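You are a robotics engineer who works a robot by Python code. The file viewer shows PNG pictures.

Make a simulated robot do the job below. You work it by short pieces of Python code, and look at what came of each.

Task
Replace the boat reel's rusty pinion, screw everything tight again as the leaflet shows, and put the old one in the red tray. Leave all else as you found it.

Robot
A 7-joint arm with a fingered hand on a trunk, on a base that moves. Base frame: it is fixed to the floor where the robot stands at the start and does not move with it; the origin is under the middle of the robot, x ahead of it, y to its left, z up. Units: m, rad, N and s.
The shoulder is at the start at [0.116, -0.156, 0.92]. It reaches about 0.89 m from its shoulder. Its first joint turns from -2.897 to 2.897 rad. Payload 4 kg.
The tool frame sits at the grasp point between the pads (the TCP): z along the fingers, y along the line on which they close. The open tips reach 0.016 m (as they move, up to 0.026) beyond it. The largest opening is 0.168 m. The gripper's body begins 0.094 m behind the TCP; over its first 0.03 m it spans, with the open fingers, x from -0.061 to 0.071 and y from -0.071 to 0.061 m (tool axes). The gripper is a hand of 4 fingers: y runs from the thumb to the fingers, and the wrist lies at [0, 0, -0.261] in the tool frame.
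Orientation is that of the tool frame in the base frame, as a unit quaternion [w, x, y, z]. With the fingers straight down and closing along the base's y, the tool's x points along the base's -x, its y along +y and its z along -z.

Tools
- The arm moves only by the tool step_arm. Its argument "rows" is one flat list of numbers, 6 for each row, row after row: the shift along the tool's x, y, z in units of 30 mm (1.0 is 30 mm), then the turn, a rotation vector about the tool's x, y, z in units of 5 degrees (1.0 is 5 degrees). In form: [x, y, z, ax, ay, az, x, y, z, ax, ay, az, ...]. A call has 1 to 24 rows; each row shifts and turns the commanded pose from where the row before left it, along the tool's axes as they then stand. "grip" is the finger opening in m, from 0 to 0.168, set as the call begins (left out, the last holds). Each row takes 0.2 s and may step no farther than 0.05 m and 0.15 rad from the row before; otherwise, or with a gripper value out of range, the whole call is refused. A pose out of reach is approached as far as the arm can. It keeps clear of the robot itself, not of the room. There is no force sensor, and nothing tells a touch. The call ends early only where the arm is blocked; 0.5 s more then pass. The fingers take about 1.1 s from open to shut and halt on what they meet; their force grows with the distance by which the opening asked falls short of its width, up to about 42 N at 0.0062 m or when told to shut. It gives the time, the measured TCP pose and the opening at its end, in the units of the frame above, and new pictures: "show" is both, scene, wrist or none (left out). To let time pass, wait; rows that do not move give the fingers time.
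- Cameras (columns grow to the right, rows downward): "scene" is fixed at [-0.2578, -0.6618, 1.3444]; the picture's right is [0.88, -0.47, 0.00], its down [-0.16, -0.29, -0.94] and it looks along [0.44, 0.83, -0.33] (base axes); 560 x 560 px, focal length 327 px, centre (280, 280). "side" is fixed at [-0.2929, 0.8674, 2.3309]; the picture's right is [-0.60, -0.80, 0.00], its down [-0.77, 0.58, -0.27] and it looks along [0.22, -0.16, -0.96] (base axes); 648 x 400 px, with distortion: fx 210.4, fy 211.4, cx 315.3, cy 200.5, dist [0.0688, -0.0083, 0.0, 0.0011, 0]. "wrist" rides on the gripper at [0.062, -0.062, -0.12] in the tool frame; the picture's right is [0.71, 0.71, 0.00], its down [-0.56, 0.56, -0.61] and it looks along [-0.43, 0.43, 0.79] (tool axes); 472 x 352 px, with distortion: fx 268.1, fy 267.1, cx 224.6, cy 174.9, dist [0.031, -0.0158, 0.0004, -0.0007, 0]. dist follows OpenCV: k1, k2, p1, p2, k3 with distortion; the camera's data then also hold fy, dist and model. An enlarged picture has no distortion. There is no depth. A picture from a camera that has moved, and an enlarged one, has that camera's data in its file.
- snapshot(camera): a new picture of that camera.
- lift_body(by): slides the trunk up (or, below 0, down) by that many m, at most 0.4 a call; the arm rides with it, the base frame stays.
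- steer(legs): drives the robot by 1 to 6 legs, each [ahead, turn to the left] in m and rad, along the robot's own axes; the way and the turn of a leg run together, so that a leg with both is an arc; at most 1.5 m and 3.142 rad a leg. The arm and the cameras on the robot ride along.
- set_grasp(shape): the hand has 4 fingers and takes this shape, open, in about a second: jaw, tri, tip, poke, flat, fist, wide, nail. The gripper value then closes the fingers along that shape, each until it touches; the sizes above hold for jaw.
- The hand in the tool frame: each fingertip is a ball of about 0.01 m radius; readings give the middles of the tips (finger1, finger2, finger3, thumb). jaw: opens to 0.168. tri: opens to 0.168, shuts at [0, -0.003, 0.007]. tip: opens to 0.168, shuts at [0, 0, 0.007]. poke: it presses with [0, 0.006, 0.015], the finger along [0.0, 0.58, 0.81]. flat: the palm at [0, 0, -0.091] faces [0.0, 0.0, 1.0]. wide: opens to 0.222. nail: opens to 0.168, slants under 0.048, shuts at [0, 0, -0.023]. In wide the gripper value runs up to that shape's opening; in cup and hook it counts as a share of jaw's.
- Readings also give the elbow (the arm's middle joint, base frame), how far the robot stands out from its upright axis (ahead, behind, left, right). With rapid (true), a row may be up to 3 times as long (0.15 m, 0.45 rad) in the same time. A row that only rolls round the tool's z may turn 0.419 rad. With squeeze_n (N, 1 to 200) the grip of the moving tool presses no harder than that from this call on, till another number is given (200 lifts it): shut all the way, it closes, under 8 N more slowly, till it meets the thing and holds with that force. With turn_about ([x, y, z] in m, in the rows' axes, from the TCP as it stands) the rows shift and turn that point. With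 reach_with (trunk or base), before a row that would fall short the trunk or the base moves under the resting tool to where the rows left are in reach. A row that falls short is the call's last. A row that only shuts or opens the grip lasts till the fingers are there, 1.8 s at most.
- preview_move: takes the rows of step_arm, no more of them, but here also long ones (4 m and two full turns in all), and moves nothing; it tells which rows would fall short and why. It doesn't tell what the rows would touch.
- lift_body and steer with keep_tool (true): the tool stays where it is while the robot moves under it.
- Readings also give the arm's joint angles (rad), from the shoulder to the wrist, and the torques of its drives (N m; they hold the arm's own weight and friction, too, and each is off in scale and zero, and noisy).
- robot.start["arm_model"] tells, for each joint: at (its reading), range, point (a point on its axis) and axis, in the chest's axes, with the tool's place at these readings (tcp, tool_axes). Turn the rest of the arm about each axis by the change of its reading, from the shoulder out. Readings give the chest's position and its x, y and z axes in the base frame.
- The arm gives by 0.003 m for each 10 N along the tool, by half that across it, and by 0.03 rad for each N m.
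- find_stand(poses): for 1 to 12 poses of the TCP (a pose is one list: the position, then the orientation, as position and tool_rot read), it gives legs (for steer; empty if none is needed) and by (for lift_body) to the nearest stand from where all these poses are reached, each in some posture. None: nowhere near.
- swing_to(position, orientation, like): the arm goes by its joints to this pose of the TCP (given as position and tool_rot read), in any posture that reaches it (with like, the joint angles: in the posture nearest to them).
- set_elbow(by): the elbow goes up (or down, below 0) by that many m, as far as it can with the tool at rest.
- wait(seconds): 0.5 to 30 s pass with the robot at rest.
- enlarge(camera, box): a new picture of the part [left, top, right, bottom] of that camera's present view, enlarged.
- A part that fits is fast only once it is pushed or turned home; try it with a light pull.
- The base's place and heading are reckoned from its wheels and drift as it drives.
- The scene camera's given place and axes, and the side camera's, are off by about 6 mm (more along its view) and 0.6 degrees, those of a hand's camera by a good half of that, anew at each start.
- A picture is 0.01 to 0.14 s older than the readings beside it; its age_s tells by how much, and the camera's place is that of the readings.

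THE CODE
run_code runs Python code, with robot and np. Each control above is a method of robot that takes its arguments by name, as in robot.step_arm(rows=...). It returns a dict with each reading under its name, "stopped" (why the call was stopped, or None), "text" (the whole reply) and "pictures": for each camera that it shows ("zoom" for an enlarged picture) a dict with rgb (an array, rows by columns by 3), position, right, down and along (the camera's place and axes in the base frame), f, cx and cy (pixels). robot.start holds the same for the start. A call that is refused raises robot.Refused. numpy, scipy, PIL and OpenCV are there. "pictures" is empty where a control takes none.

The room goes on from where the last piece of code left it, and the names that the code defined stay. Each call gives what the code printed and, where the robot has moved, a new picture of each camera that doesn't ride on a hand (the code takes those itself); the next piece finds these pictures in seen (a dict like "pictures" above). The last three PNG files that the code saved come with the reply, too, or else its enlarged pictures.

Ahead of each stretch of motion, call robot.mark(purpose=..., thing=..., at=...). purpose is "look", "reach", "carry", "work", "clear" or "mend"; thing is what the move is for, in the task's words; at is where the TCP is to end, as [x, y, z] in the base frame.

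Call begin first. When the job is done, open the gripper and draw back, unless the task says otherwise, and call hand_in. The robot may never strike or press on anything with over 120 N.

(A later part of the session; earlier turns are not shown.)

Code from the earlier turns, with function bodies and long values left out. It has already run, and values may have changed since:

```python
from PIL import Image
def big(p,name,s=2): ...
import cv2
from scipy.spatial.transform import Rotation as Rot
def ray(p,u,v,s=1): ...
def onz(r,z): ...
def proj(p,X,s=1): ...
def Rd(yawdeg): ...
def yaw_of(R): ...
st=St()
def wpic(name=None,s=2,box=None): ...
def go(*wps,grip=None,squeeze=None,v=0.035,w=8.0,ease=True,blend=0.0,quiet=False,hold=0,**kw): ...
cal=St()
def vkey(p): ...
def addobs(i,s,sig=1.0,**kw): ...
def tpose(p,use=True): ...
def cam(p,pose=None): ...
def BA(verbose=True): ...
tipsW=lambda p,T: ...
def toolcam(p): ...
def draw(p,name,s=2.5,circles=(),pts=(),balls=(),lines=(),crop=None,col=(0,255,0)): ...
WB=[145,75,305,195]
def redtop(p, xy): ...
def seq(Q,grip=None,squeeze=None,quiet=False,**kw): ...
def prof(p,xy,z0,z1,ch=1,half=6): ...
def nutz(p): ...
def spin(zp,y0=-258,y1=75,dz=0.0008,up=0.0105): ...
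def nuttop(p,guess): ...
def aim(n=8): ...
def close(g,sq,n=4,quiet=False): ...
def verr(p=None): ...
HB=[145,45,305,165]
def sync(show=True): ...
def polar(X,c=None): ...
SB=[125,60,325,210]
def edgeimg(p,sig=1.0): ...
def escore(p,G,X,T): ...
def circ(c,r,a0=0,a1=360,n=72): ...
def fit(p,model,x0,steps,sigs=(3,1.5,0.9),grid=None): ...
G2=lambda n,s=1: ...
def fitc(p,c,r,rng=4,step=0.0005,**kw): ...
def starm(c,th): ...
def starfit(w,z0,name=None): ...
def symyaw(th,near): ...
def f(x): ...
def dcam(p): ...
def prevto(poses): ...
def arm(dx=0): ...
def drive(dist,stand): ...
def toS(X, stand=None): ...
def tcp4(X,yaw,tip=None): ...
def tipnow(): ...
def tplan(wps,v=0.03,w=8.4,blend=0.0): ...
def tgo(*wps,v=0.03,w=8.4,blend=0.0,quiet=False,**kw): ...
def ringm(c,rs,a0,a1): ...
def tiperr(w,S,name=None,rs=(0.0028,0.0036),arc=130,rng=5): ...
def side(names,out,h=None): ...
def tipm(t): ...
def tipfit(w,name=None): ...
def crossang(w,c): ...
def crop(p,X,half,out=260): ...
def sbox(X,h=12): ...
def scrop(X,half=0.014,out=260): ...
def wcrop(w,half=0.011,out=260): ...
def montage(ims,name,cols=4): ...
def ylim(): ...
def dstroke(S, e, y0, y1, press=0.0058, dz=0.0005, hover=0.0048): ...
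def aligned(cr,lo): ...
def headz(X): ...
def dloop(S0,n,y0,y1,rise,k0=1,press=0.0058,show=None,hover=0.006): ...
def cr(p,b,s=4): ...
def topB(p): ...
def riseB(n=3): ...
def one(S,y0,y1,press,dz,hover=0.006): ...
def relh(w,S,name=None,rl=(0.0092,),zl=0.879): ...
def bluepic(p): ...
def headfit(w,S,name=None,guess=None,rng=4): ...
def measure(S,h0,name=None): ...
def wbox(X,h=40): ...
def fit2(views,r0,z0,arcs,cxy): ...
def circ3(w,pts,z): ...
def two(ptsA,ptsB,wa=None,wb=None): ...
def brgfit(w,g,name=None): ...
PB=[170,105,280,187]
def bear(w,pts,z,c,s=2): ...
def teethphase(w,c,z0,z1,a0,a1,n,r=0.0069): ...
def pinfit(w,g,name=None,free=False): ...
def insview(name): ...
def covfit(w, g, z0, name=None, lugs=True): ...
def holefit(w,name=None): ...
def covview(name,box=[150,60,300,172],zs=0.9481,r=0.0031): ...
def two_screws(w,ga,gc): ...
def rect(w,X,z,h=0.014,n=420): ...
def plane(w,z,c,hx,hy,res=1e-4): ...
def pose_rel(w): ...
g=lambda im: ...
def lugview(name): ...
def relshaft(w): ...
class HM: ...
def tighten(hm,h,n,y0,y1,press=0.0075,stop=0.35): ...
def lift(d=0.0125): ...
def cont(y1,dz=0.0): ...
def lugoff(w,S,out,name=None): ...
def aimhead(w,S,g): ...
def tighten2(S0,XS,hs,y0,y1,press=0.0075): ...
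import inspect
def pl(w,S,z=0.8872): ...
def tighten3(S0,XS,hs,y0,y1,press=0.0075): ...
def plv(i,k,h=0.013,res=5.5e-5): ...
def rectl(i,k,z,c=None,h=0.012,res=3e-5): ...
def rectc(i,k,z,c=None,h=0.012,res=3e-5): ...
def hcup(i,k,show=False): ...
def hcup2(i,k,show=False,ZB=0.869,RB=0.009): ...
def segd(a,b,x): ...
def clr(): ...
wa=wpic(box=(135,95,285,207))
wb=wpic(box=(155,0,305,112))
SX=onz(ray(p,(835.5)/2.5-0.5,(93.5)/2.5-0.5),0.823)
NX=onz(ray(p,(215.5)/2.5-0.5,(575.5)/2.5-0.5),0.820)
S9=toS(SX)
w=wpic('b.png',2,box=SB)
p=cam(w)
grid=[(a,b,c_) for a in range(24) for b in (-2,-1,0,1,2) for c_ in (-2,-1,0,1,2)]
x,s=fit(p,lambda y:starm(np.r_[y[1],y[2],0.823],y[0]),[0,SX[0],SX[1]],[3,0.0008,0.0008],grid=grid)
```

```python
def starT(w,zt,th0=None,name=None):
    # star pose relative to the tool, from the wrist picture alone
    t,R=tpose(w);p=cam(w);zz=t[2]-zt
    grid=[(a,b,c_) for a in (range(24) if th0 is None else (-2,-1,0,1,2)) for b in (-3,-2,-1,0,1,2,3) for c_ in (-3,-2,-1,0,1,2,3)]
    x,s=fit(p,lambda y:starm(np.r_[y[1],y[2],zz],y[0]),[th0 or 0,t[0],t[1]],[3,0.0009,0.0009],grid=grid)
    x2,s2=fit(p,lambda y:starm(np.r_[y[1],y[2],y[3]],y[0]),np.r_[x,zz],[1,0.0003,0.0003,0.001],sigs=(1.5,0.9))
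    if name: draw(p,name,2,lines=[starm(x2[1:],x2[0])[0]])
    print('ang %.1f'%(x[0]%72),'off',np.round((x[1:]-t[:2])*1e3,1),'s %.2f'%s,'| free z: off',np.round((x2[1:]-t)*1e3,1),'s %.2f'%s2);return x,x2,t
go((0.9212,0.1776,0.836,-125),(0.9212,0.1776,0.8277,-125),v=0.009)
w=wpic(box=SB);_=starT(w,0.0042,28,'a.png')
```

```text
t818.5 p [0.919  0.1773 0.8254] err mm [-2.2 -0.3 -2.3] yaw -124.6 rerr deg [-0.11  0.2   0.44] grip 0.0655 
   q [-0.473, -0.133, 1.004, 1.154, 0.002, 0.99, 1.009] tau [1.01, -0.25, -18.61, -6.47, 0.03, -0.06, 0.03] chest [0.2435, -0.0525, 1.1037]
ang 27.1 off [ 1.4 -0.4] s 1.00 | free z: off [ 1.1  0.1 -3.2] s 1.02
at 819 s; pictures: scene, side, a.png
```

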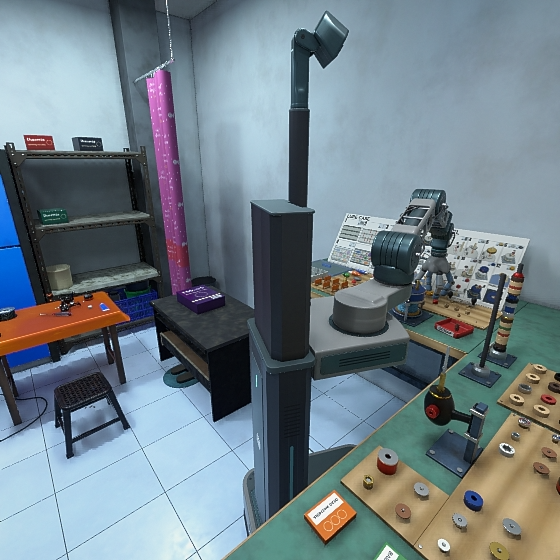

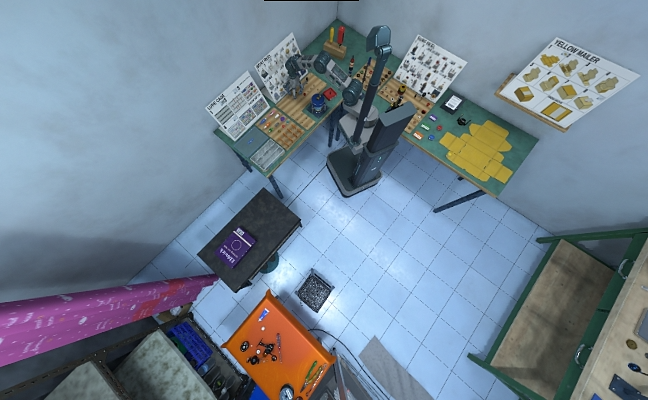

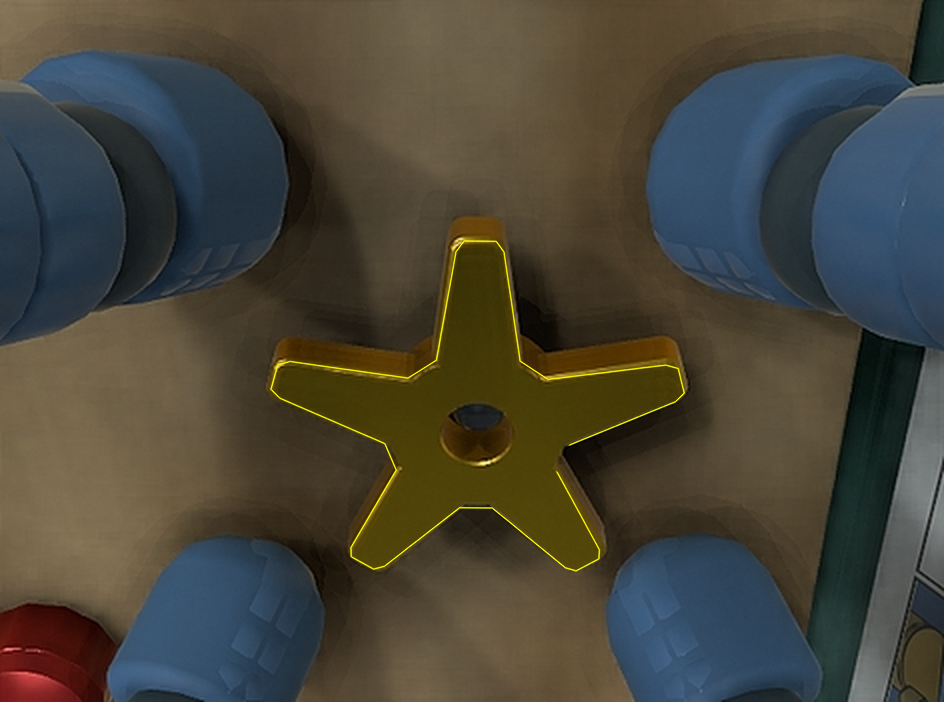

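```python
c=np.array([0.9222,0.1774,0.8279,-125.])
seq([np.r_[st.p,st.yaw]*0.5+c*0.5,c,c+[0,0,2e-5,0],c-[0,0,2e-5,0],c],0.0,8);print(st.r['fingertips'])
w=wpic(box=SB);_=starT(w,0.0036,27,'a.png')
```

```text
t820.6 p [0.9217 0.1772 0.8258] err mm [-0.5 -0.2 -2.1] yaw -124.6 rerr deg [-0.15  0.05  0.44] grip 0.0403 
   q [-0.473, -0.133, 1.004, 1.148, 0.002, 0.993, 1.007] tau [0.37, -0.14, -18.21, -6.54, -0.07, 0.1, 0.02] chest [0.2435, -0.0525, 1.1037]
[[0.0262, -0.0003, 0.0047], [0.0004, 0.0303, 0.0069], [-0.0302, 0.0006, 0.0056], [0.0, -0.0237, 0.0053]]
ang 28.6 off [0.3 1.4] s 0.86 | free z: off [ 0.3  1.9 -2.6] s 0.86
at 821 s; pictures: scene, side, a.png
```

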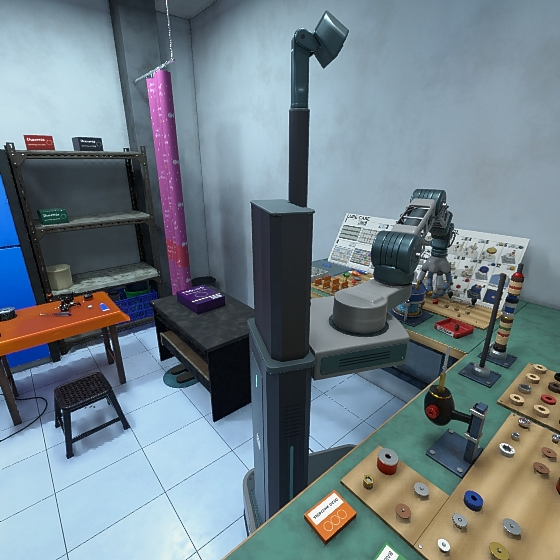

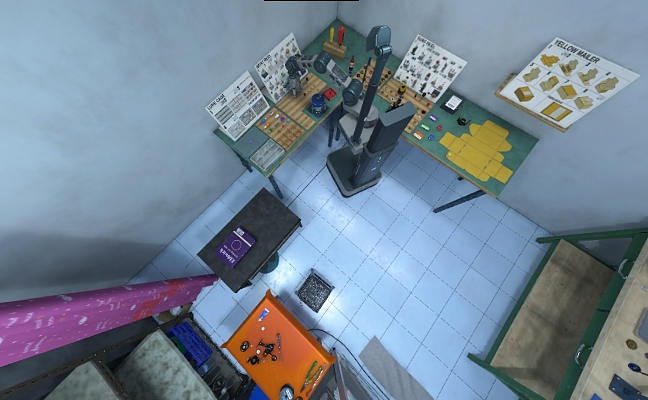

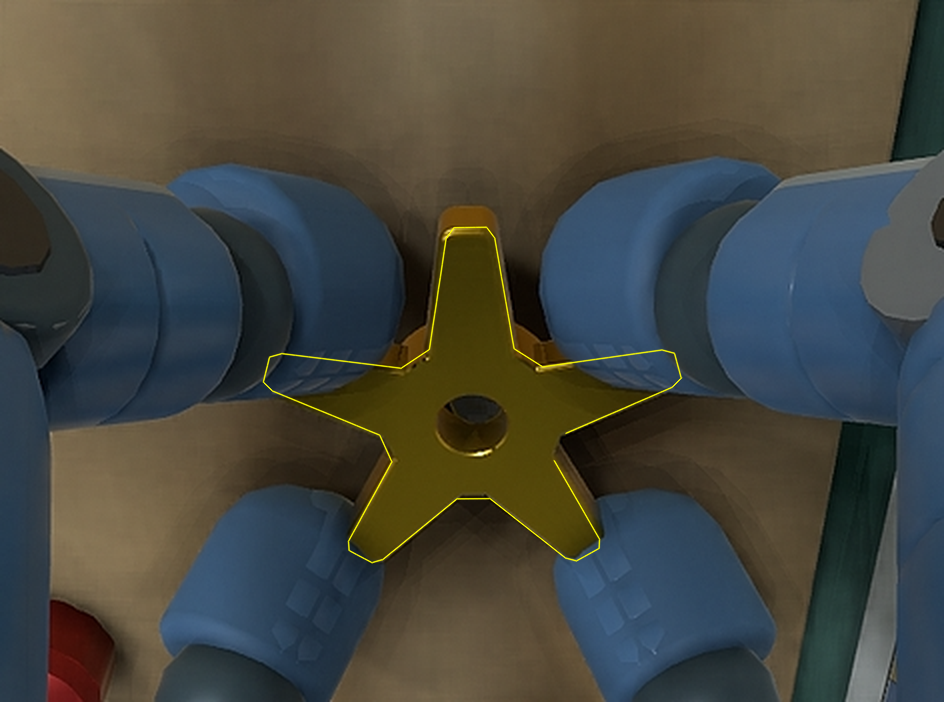

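```python
SH=cal.L['shaft'];AS=toS(SH);print(AS)
robot.mark(purpose='carry',thing='star drag',at=[float(AS[0]),float(AS[1]),0.94])
go((c[0]-0.0005,c[1]+0.0005,0.846,-125),v=0.009,quiet=True)
w=wpic(box=SB);_=starT(w,0.003,28,'a.png');print(st.r['fingertips'])
```

```text
[0.6961 0.0772 0.948 ]
ang 30.1 off [-0.3  2.6] s 0.89 | free z: off [-0.3  4.2 -0.7] s 0.89
[[0.0283, 0.0002, 0.0058], [0.0004, 0.0303, 0.0069], [-0.0302, 0.0006, 0.0056], [-0.0003, -0.0259, 0.0057]]
at 822 s; pictures: scene, side, a.png
```

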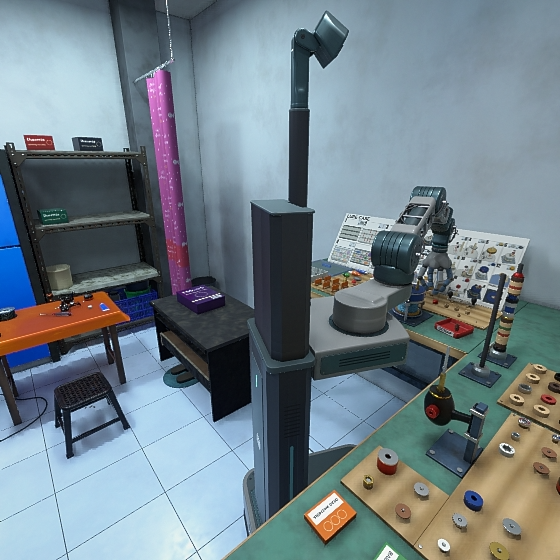

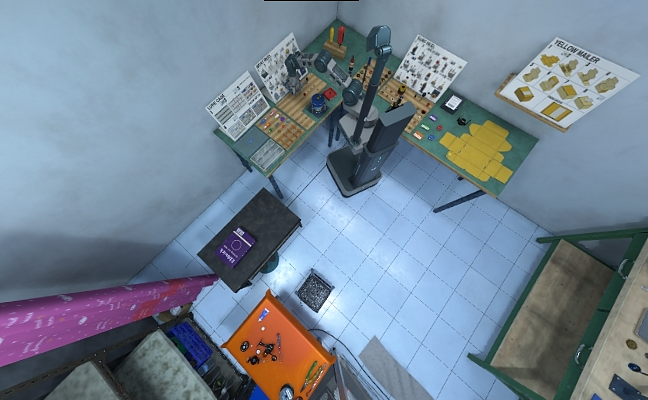

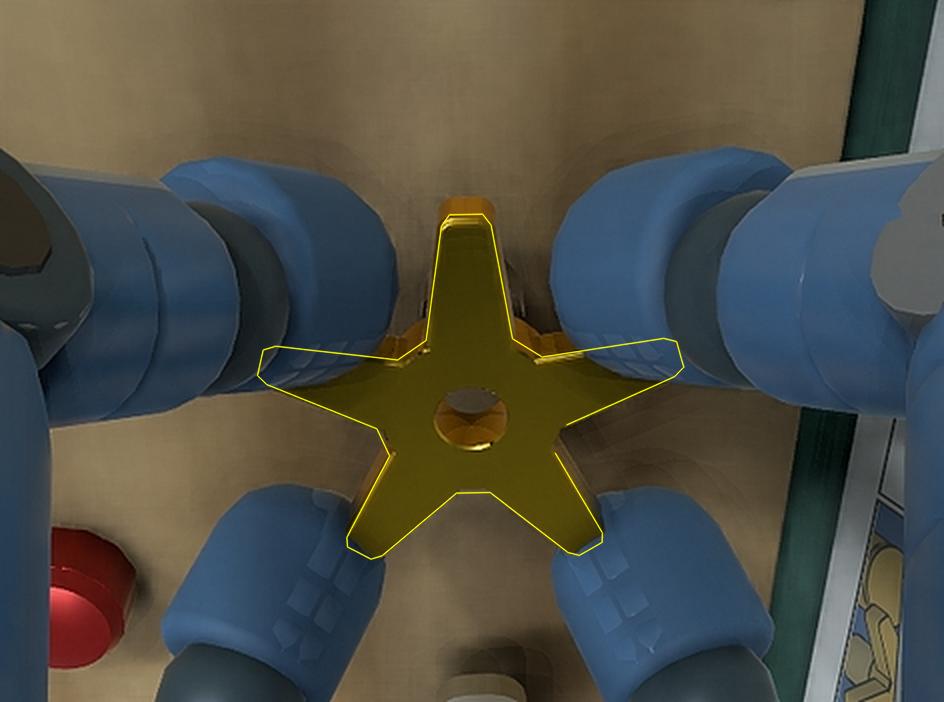

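```python
wz=wpic(box=(175,95,275,185));big(wz,'a.png',2.5);print(wz['id'],wz['rgb'].shape)
print([(i,round(yaw_of(p['cR'])),np.round(p['cp'],3).tolist()) for i,p in enumerate(st.W[:75]) if p.get('box') is not None and list(p['box'])==list(SB)])
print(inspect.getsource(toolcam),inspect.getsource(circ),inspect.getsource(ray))
```

```text
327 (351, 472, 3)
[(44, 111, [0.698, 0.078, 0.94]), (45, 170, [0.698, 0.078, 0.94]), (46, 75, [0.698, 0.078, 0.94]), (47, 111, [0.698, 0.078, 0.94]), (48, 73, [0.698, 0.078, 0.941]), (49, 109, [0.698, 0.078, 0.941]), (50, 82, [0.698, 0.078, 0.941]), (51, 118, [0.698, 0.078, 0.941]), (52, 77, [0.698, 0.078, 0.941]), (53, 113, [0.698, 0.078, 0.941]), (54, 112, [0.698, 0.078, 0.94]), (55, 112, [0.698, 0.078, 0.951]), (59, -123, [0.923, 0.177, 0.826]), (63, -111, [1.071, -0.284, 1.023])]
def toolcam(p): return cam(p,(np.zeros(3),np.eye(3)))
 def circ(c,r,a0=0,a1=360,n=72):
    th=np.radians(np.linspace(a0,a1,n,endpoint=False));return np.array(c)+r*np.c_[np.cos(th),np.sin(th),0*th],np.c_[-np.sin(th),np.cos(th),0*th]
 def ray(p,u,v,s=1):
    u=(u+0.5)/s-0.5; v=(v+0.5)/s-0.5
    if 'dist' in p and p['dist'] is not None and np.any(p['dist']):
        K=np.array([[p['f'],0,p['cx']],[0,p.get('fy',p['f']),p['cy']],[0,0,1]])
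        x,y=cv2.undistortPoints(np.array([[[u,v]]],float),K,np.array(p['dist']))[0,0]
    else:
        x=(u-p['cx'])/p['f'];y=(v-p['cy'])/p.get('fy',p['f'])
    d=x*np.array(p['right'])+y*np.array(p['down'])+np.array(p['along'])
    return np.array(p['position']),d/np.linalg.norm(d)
at 822 s; pictures: a.png
```

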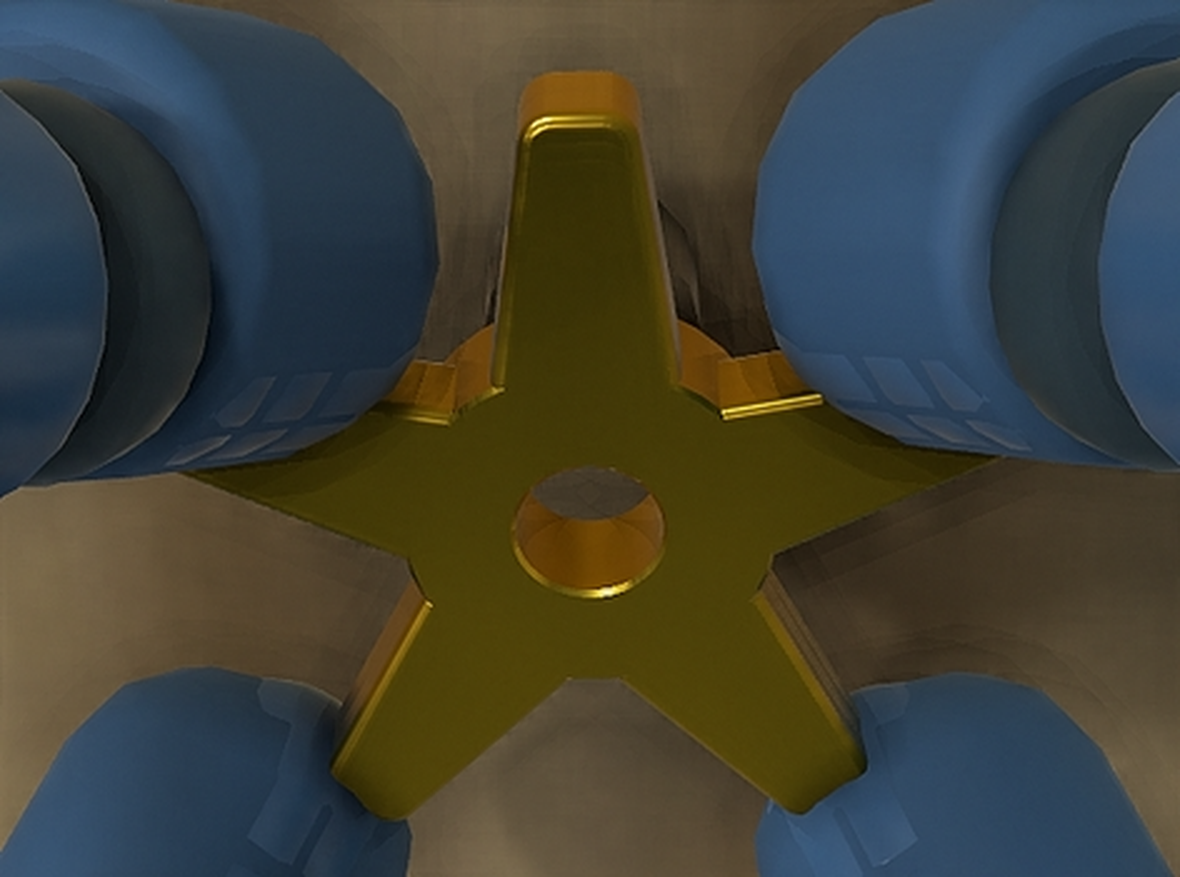

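```python
def star6(w,th0,c0,name=None,show=True):
    # pose in a frame that is the tool frame turned upright (x,y as base at yaw of the hand)
    t,R=tpose(w);p=cam(w);b=np.degrees(np.arctan2(*(p['position']-t)[[1,0]]))
    X0,T0=starm(np.zeros(3),th0);ang=(np.degrees(np.arctan2(X0[:,1],X0[:,0]))-b+180)%360-180;rr=np.hypot(X0[:,0],X0[:,1])
    # only silhouette-like edges: those facing away from the camera, and not hidden by fingers
    nrm=np.c_[T0[:,1],-T0[:,0]];u=np.array([np.cos(np.radians(b)),np.sin(np.radians(b))])
    m=~((np.abs(ang)>35)&(np.abs(ang)<100)&((rr>0.019)|(nrm@u>0.3)))
    X0,T0=X0[m],T0[m]
    X1,T1=circ([0,0,0],0.0044,0,360,36);X2,T2=circ([0,0,-0.010],0.0042,b+180-45,b+180+45,16)
    X0=np.r_[X0,X1,X2];T0=np.r_[T0,T1,T2];v=np.array([-u[1],u[0]])
    def M(y):
        Rr=Rot.from_rotvec(np.radians(y[4]*np.r_[v,0]+y[5]*np.r_[u,0])).as_matrix()@Rot.from_euler('z',y[3],degrees=True).as_matrix()
        return X0@Rr.T+y[:3],T0@Rr.T
    best=None
    for tl in (-5,0,5,10):
        x,s=fit(p,M,np.r_[t+c0,0,tl,0],[4e-4,4e-4,1e-3,1,2,2],sigs=(2.5,1.5,1,0.8))
        if best is None or s>best[1]: best=(x,s)
    x,s=best;d=x[:3]-t;Rr=Rot.from_rotvec(np.radians(x[4]*np.r_[v,0]+x[5]*np.r_[u,0])).as_matrix();db=d+Rr@[0,0,-0.010]
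    print(w['id'],'top (toward cam, left, z) mm',np.round([d[:2]@u*1e3,d[:2]@v*1e3,d[2]*1e3],1),'bottom',np.round([db[:2]@u*1e3,db[:2]@v*1e3,db[2]*1e3],1),'ang %.1f'%(th0+x[3]),'tilt near-down %.1f side %.1f'%(x[4],x[5]),'s %.2f'%s)
    if name:
        im=np.array(Image.fromarray(p['rgb']).resize((944,702),Image.LANCZOS))
        for a in proj(p,M(x)[0],2): cv2.circle(im,(int(round(a[0])),int(round(a[1]))),2,(0,255,0),-1)
        Image.fromarray(im).save(name)
    return R.T@d,R.T@db,x
r1=star6(wz,30,[-0.0003,0.003,-0.002],'a.png')
star6(st.W[326],30,[-0.0003,0.003,-0.002]);star6(st.W[325],28.6,[0.0003,0.0019,-0.0026]);star6(st.W[324],27.1,[0.0011,0,-0.003]);
for i in (54,55):
    w=st.W[i];x,x2,t=starT(w,0.004);star6(w,x[0],x2[1:]-t,'b.png' if i==54 else 'c.png')
```

```text
327 top (toward cam, left, z) mm [ 4.8 -0.4  0.6] bottom [ 5.2 -0.5 -9.4] ang 30.1 tilt near-down -2.5 side -0.8 s 0.91
326 top (toward cam, left, z) mm [ 5.1 -0.5  1. ] bottom [ 5.6 -0.5 -9. ] ang 29.7 tilt near-down -2.7 side -0.2 s 0.94
325 top (toward cam, left, z) mm [ 3.4 -0.6 -0. ] bottom [  4.4  -0.7 -10. ] ang 29.5 tilt near-down -5.6 side -0.6 s 1.02
324 top (toward cam, left, z) mm [ 1.9 -1.4 -0.5] bottom [  2.1  -1.2 -10.5] ang 27.5 tilt near-down -1.3 side 0.8 s 1.05
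ang 48.8 off [ 0.9 -0.3] s 1.32 | free z: off [-0.4  0.3 -6.2] s 1.39
54 top (toward cam, left, z) mm [ 0.3  0.1 -5. ] bottom [  0.5   0.2 -15. ] ang 48.7 tilt near-down -1.1 side 0.5 s 1.29
ang 49.8 off [0.3 0.3] s 1.19 | free z: off [-1.1  1.  -6.5] s 1.26
55 top (toward cam, left, z) mm [-0.2  0.4 -4.5] bottom [  0.    0.3 -14.5] ang 49.8 tilt near-down -1.1 side -0.7 s 1.52
at 822 s; pictures: a.png, b.png, c.png
```

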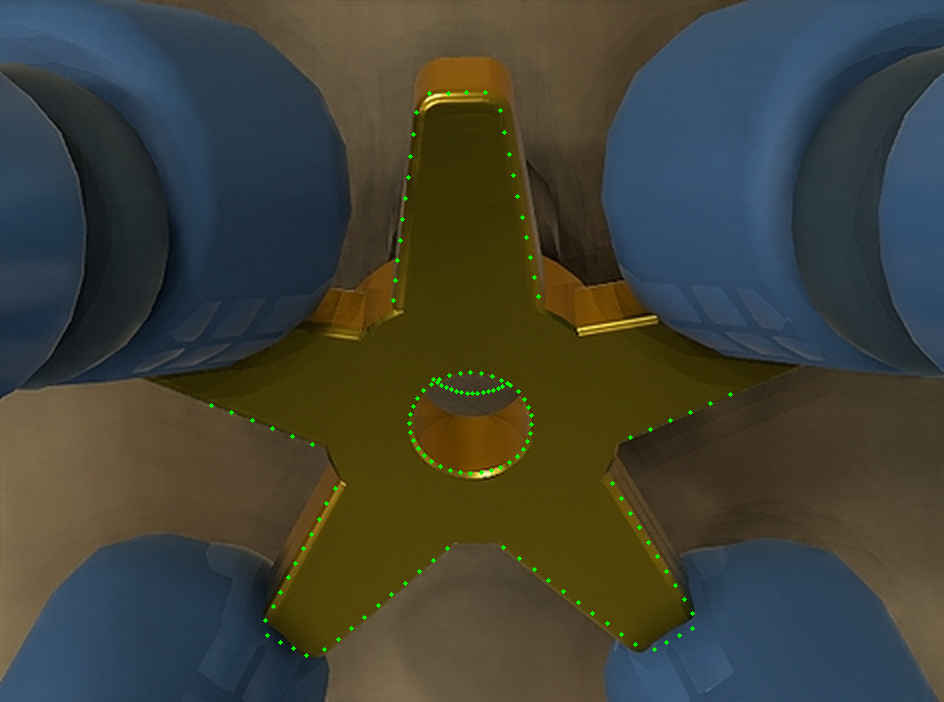

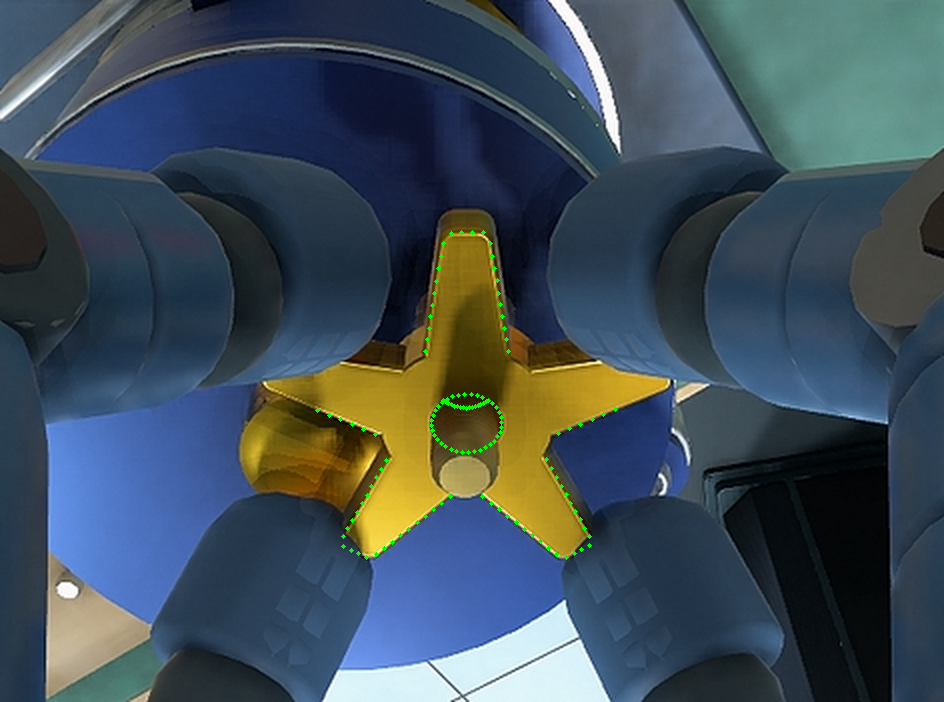

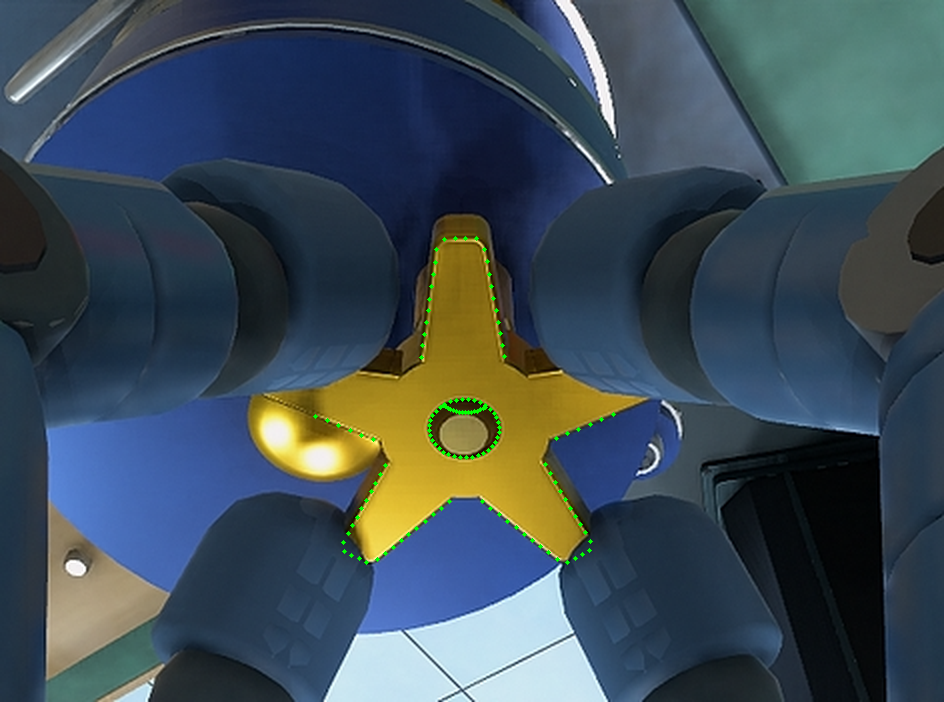

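```python
SO=0.5*(r1[0]+r1[1]);SO[2]=r1[0][2];print(SO)
T=tcp4([SH[0],SH[1],1.0],56,SO);print(T)
robot.mark(purpose='carry',thing='star drag',at=[float(T[0]),float(T[1]),0.9355])
go((0.905,0.172,0.92,-100),(0.80,0.125,1.0,-25),(T[0]+0.012,T[1]+0.005,1.002,48),T,blend=0.03,v=0.03,w=8.4);print(ylim())
w=wpic(box=SB);big(w,'a.png',2);w2=wpic(box=(165,40,285,130));draw(cam(w2),'b.png',2,circles=[(SH,0.0031),(np.r_[SH[:2],0.923],0.007)]);r2=star6(w,30+181,Rd(56)@r1[0])
```

```text
[ 0.0039 -0.0032 -0.0006]
[ 0.6956  0.0823  0.9994 56.    ]
t827.2 p [0.6928 0.0817 0.9976] err mm [-2.8 -0.6 -1.8] yaw 56.5 rerr deg [-0.15  0.05  0.46] grip 0.04 
   q [0.049, -0.932, -0.024, 2.105, 0.0, 1.065, -1.873] tau [1.04, -0.4, -8.68, -6.48, 0.15, -0.1, 0.06] chest [0.2436, -0.0526, 1.1037]
(np.float64(-244.00070153049904), np.float64(115.98868115019718))
328 top (toward cam, left, z) mm [ 5.1 -0.6  0.6] bottom [ 5.6 -0.3 -9.3] ang 209.8 tilt near-down -2.5 side 1.3 s 1.26
at 827 s; pictures: scene, side, a.png, b.png
```

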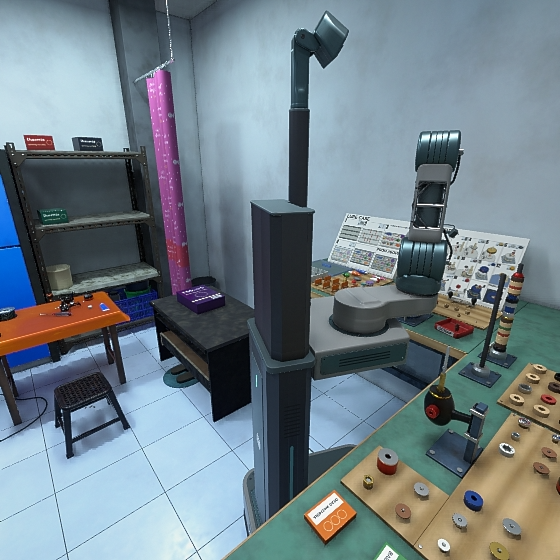

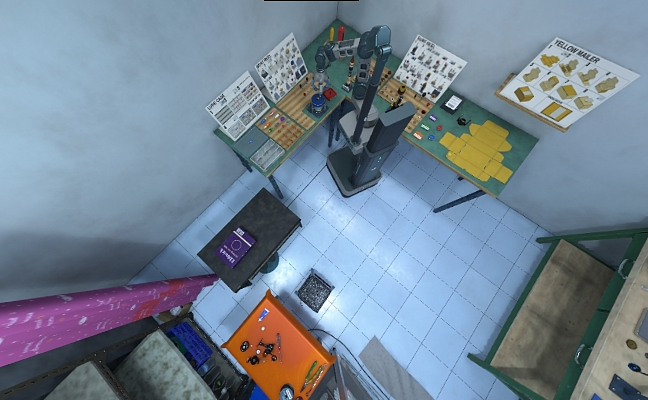

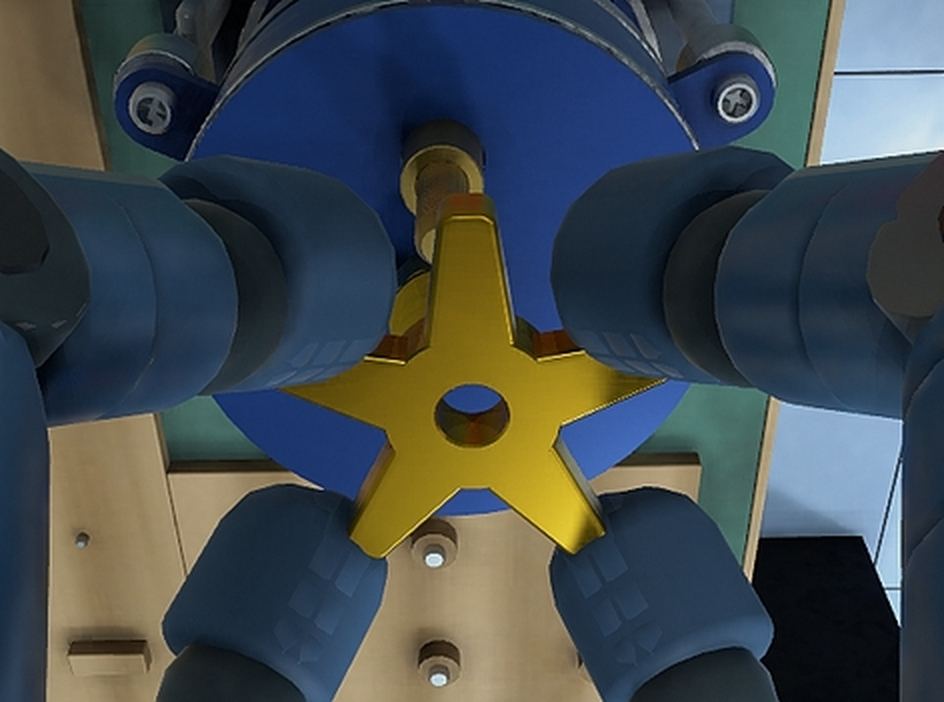

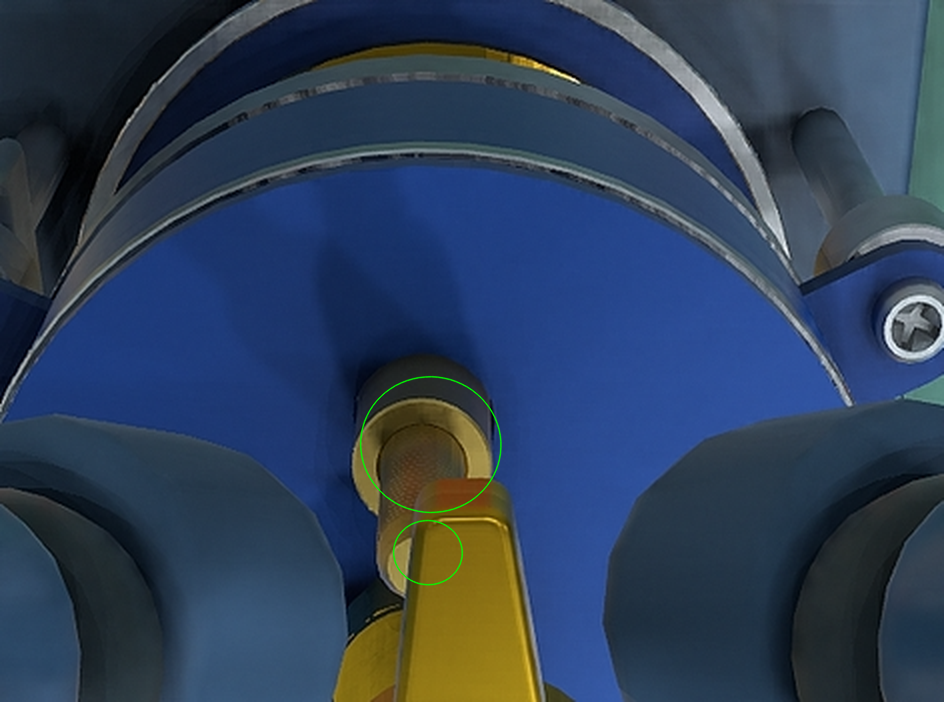

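```python
addobs(w['id'],2,scrA=(738,101),scrC=(150,108),sp1=(434,557),sp2=(438,677));BA(['shaft','scrA','scrC'])
def slv(w,name=None,z=0.923):
    p=cam(w);t,R=tpose(w);b=np.degrees(np.arctan2(*(p['position']-SH)[[1,0]]))
    x,s=fit(p,lambda y:ringm([y[0],y[1],z],(0.0071,0.0044),b-100,b+100),SH[:2],[4e-4,4e-4],grid=G2(7),sigs=(2,1.2,0.8))
    if name: draw(p,name,2,circles=[(np.r_[x,z],0.0071),(np.r_[x,z],0.0044),(np.r_[x,0.948],0.0031)])
    return x,s
x,s=slv(w2,'b.png');t,R=tpose(w2);print(x,s,'star at',t+R@SO,'err',np.round((x-(t+R@SO)[:2])*1e3,1),toS(SH))
```

```text
rms 13.72 he t [ 0.0608 -0.0608 -0.1275] sd [0.33 0.35 0.94] rot deg [-0.04  0.02  0.1 ] scene [ 0.0058  0.0113  0.0055 -0.009   0.0021  0.0051] off {1: array([0., 0., 0.]), 2: array([-0.004 , -0.0007,  0.0024]), 3: array([ 0.0006, -0.0004, -0.0025]), 4: array([0., 0., 0.]), 5: array([ 0.0007,  0.0004, -0.0035]), 6: array([0., 0., 0.]), 7: array([ 0.0015,  0.0021, -0.0042]), 8: array([0., 0., 0.]), 9: array([ 0.003 , -0.001 , -0.0113])}
  outlier (328, 'scrC') [23.  87.1]
  outlier (328, 'sp1') [-176.7   -3.2]
  outlier (328, 'sp2') [-141.7   -2.9]
  scrA [0.6435 0.0667 0.8872] [0.3  0.3  0.93]
  scrC [0.7528 0.0892 0.8868] [0.27 0.25 1.02]
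  shaft [0.6979 0.0781 0.9478] [0.27 0.24 0.89]
[0.6967 0.0782] 0.7327463747269588 star at [0.6951 0.0742 0.9981] err [1.6 3.9] [0.6948 0.0789 0.948 ]
at 827 s; pictures: b.png
```

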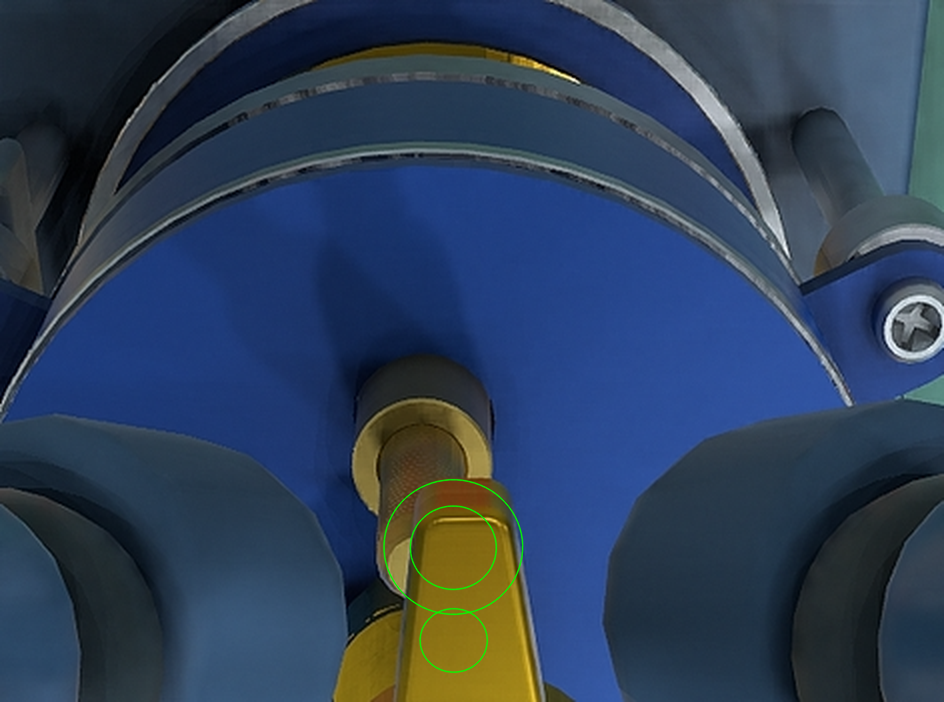

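```python
cal.obs=[o for o in cal.obs if not(o[0]==328 and o[1] in('sp1','sp2'))]
cal.pose.pop(vkey(st.W[328]),None);cal.off[9]=np.array([0.0018,0.0007,-0.0083])
BA(['shaft','scrA','scrC'])
x,s=slv(w2,'b.png');t,R=tpose(w2);print(x,s,'star at',t+R@SO,'err',np.round((x-(t+R@SO)[:2])*1e3,1),toS(SH))
```

```text
rms 0.48 he t [ 0.0607 -0.061  -0.1275] sd [0.31 0.33 0.93] rot deg [-0.15  0.21 -0.08] scene [ 0.0097  0.006   0.0031 -0.0075 -0.0026  0.0017] off {1: array([0., 0., 0.]), 2: array([-0.0038, -0.0005,  0.0033]), 3: array([ 0.0007, -0.0003, -0.0028]), 4: array([0., 0., 0.]), 5: array([ 0.0008,  0.0002, -0.0041]), 6: array([0., 0., 0.]), 7: array([ 0.0017,  0.0016, -0.0034]), 8: array([0., 0., 0.]), 9: array([ 0.0014, -0.0001, -0.0064])}
  scrA [0.6437 0.0663 0.8874] [0.28 0.28 0.93]
  scrC [0.7527 0.0893 0.8875] [0.25 0.24 0.99]
  shaft [0.6981 0.078  0.9481] [0.25 0.24 0.89]
[0.6977 0.0793] 1.2634312288712934 star at [0.6939 0.0762 0.9983] err [3.8 3.2] [0.6966 0.078  0.948 ]
at 827 s; pictures: b.png
```

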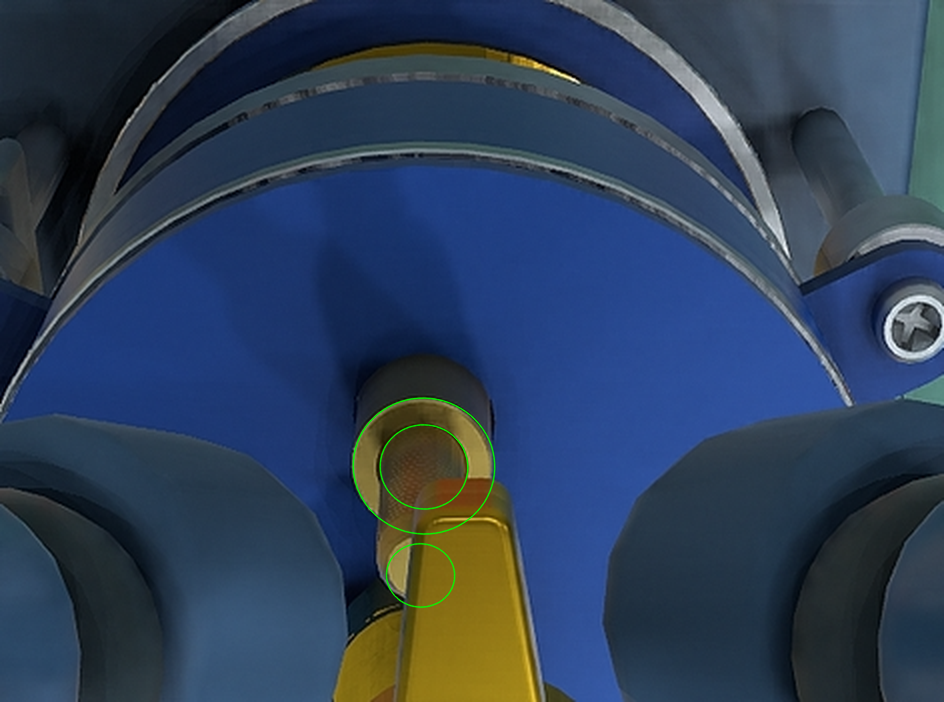

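```python
ZS=0.9258
def rim(w,c0,name=None):
    p=cam(w);b=np.degrees(np.arctan2(*(p['position']-np.r_[c0,0])[[1,0]]))
    x,s=fit(p,lambda y:ringm([y[0],y[1],0.912],(RIM,),b-62,b+62),c0,[4e-4,4e-4],grid=G2(5),sigs=(2,1.2,0.8))
    if name: draw(p,name,2,circles=[(np.r_[x,0.912],RIM),(np.r_[x+DSH,ZS],0.0071),(np.r_[x+DSH,0.948],0.0031)])
    return x,s
xs,_=slv(w2,None,ZS);p=cam(w);b=np.degrees(np.arctan2(*(p['position']-cal.L['spool'])[[1,0]]))
y,s=fit(p,lambda y:ringm([y[0],y[1],0.912],(y[2],),b-62,b+62),[0.6931,0.1035,0.0515],[4e-4,4e-4,3e-4],grid=[(a,b_,c_) for a in range(-4,5) for b_ in range(-4,5) for c_ in range(-4,5)]);print(xs,y,s)
RIM=y[2];DSH=xs-y[:2];rim(w,y[:2],'b.png')
sync();c=st.p.copy()
go((c[0]+0.0034,c[1]+0.0019,0.975,56),(c[0]+0.0034,c[1]+0.0019,0.9625,56),v=0.012)
w=wpic(box=(125,20,325,170));x,s=rim(w,y[:2],'a.png');t,R=tpose(w);print(s,'err',np.round((x+DSH-(t+R@SO)[:2])*1e3,1),t)
```

```text
[0.6978 0.0783] [0.6931 0.1038 0.0518] 1.1488202168272776
aim - record mm [-1.7 -1.  -0.9]
t828.7 p [0.6988 0.0839 0.9616] err mm [ 1.6  0.8 -0.9] yaw 56.2 rerr deg [-0.21  0.15  0.21] grip 0.0398 
   q [0.049, -0.927, 0.059, 2.147, 0.0, 0.937, -1.876] tau [0.82, 0.07, -9.55, -5.92, 0.17, 0.02, 0.0] chest [0.2435, -0.0525, 1.1037]
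1.1320848960709633 err [-1.7 -1.2] [0.6996 0.0833 0.9617]
at 829 s; pictures: scene, side, b.png, a.png
```

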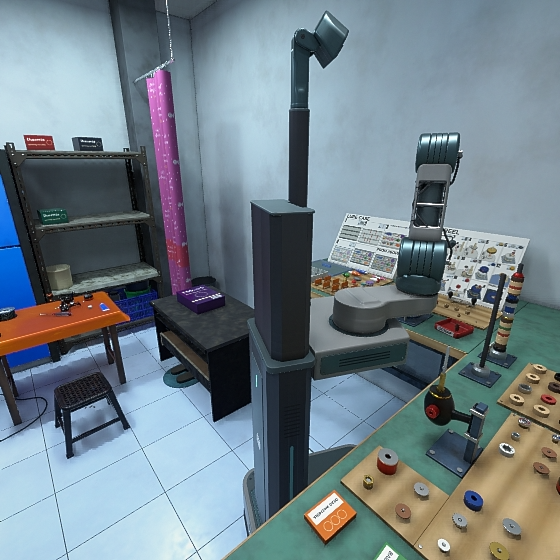

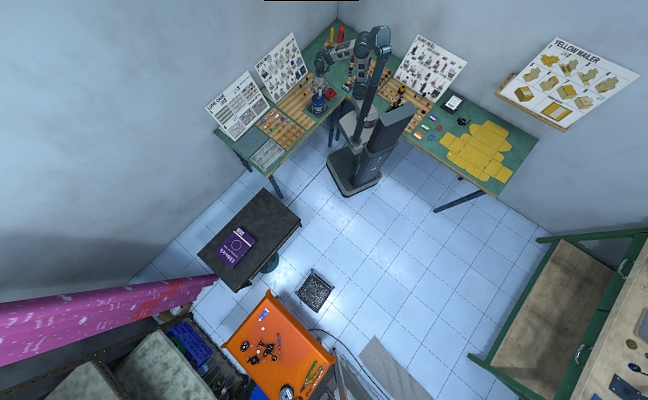

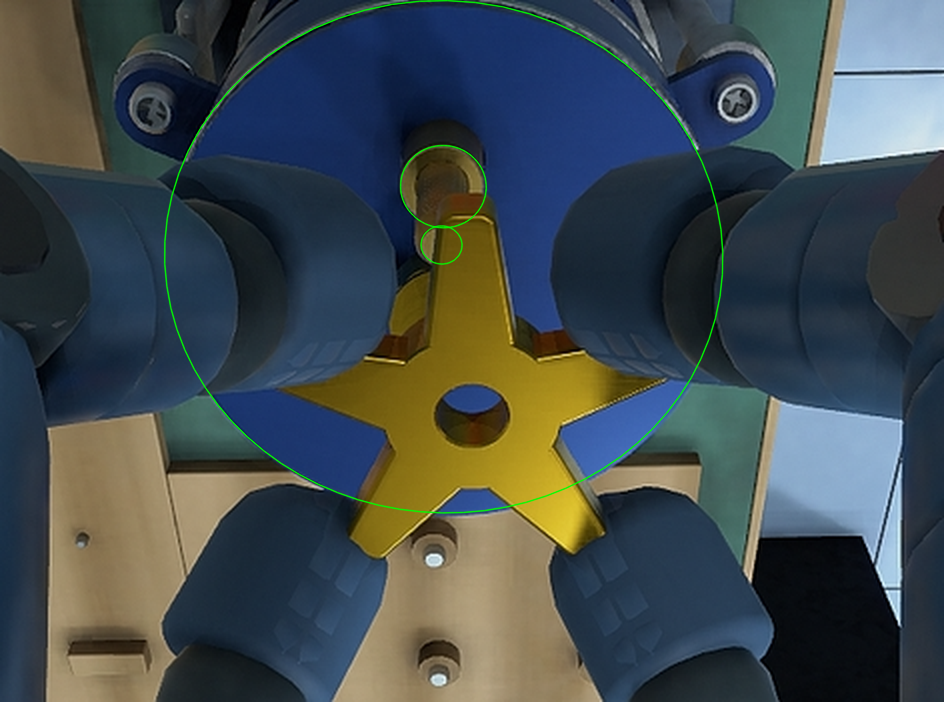

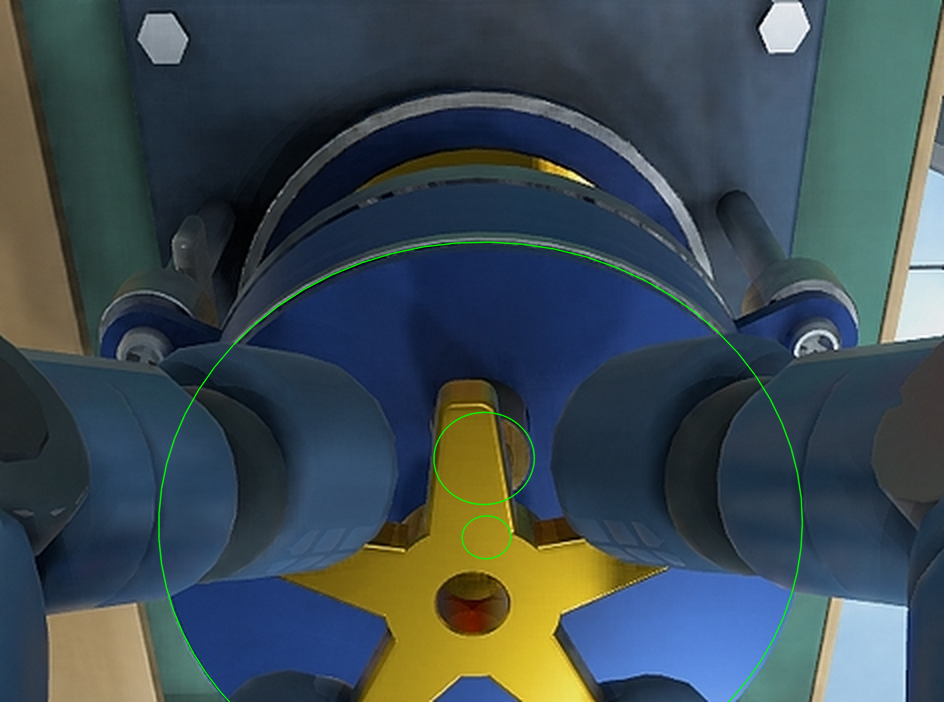

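```python
c=st.p.copy()+[-0.0010,-0.0009,0]
seq([[c[0],c[1],z,56] for z in (0.9605,0.957,0.954,0.951,0.9485)])
w=wpic(box=SB);big(w,'a.png',2);r3=star6(w,210,Rd(56)@r1[0]);print(st.r['fingertips'])
```

```text
t830.3 p [0.6965 0.0823 0.9495] err mm [0.3 0.1 1. ] yaw 56.2 rerr deg [-0.21  0.15  0.21] grip 0.0393 
   q [0.051, -0.93, 0.082, 2.175, 0.0, 0.888, -1.874] tau [0.63, -0.04, -9.43, -5.92, -0.05, 0.02, 0.07] chest [0.2435, -0.0526, 1.1037]
331 top (toward cam, left, z) mm [ 5.5 -0.5  0.6] bottom [ 5.6 -0.5 -9.4] ang 210.6 tilt near-down -0.8 side -0.2 s 1.54
[[0.0276, -0.0002, 0.0062], [-0.0001, 0.0303, 0.0058], [-0.0295, -0.0005, 0.0063], [-0.0003, -0.0259, 0.0057]]
at 830 s; pictures: scene, side, a.png
```

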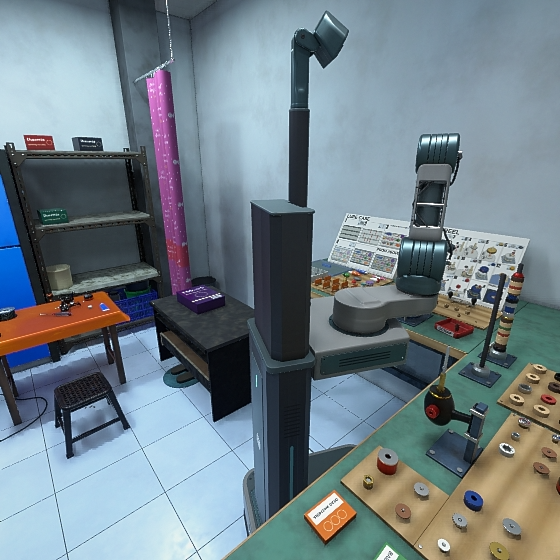

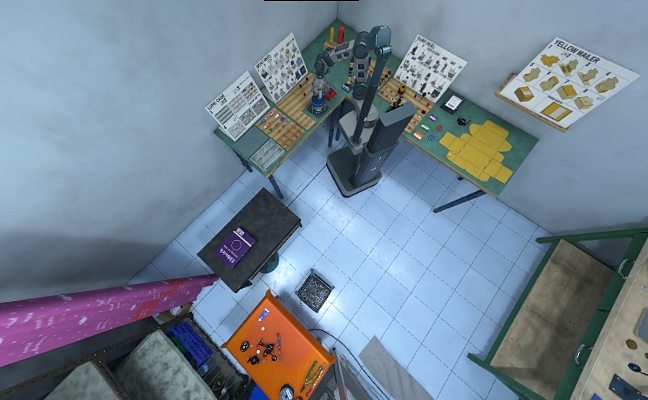

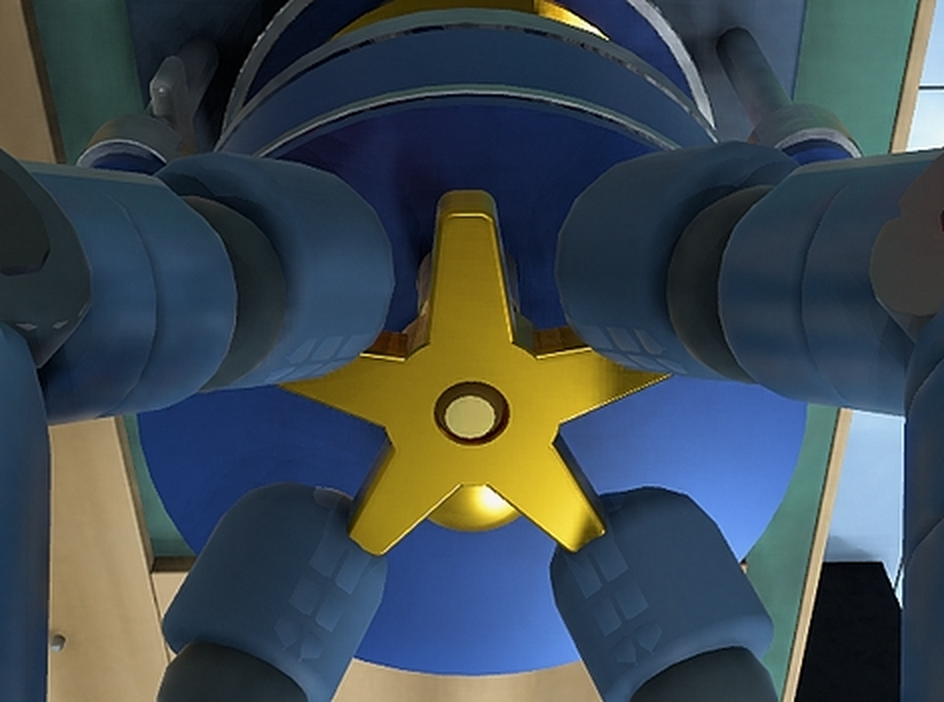

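```python
seq([[c[0],c[1],z,56] for z in (0.945,0.941,0.938,0.936,0.9352)])
w=wpic(box=SB);big(w,'b.png',2);r3=star6(w,210.6,Rd(56)@r1[0]);print(starfit(w,0.936))
```

```text
t831.8 p [0.6967 0.0813 0.9373] err mm [ 0.5 -0.9  2.1] yaw 56.3 rerr deg [ 0.05 -0.1   0.31] grip 0.0396 
   q [0.052, -0.932, 0.105, 2.192, 0.002, 0.843, -1.873] tau [0.04, -0.59, -8.4, -4.56, -0.35, 0.45, 0.0] chest [0.2435, -0.0527, 1.1037]
332 top (toward cam, left, z) mm [ 3.2 -0.6 -2.5] bottom [  3.1  -0.6 -12.5] ang 210.8 tilt near-down 0.2 side -0.2 s 1.31
(np.float64(66.9), np.float64(0.93602), np.float64(1.31), array([-0.6,  0.2]))
at 832 s; pictures: scene, side, b.png
```

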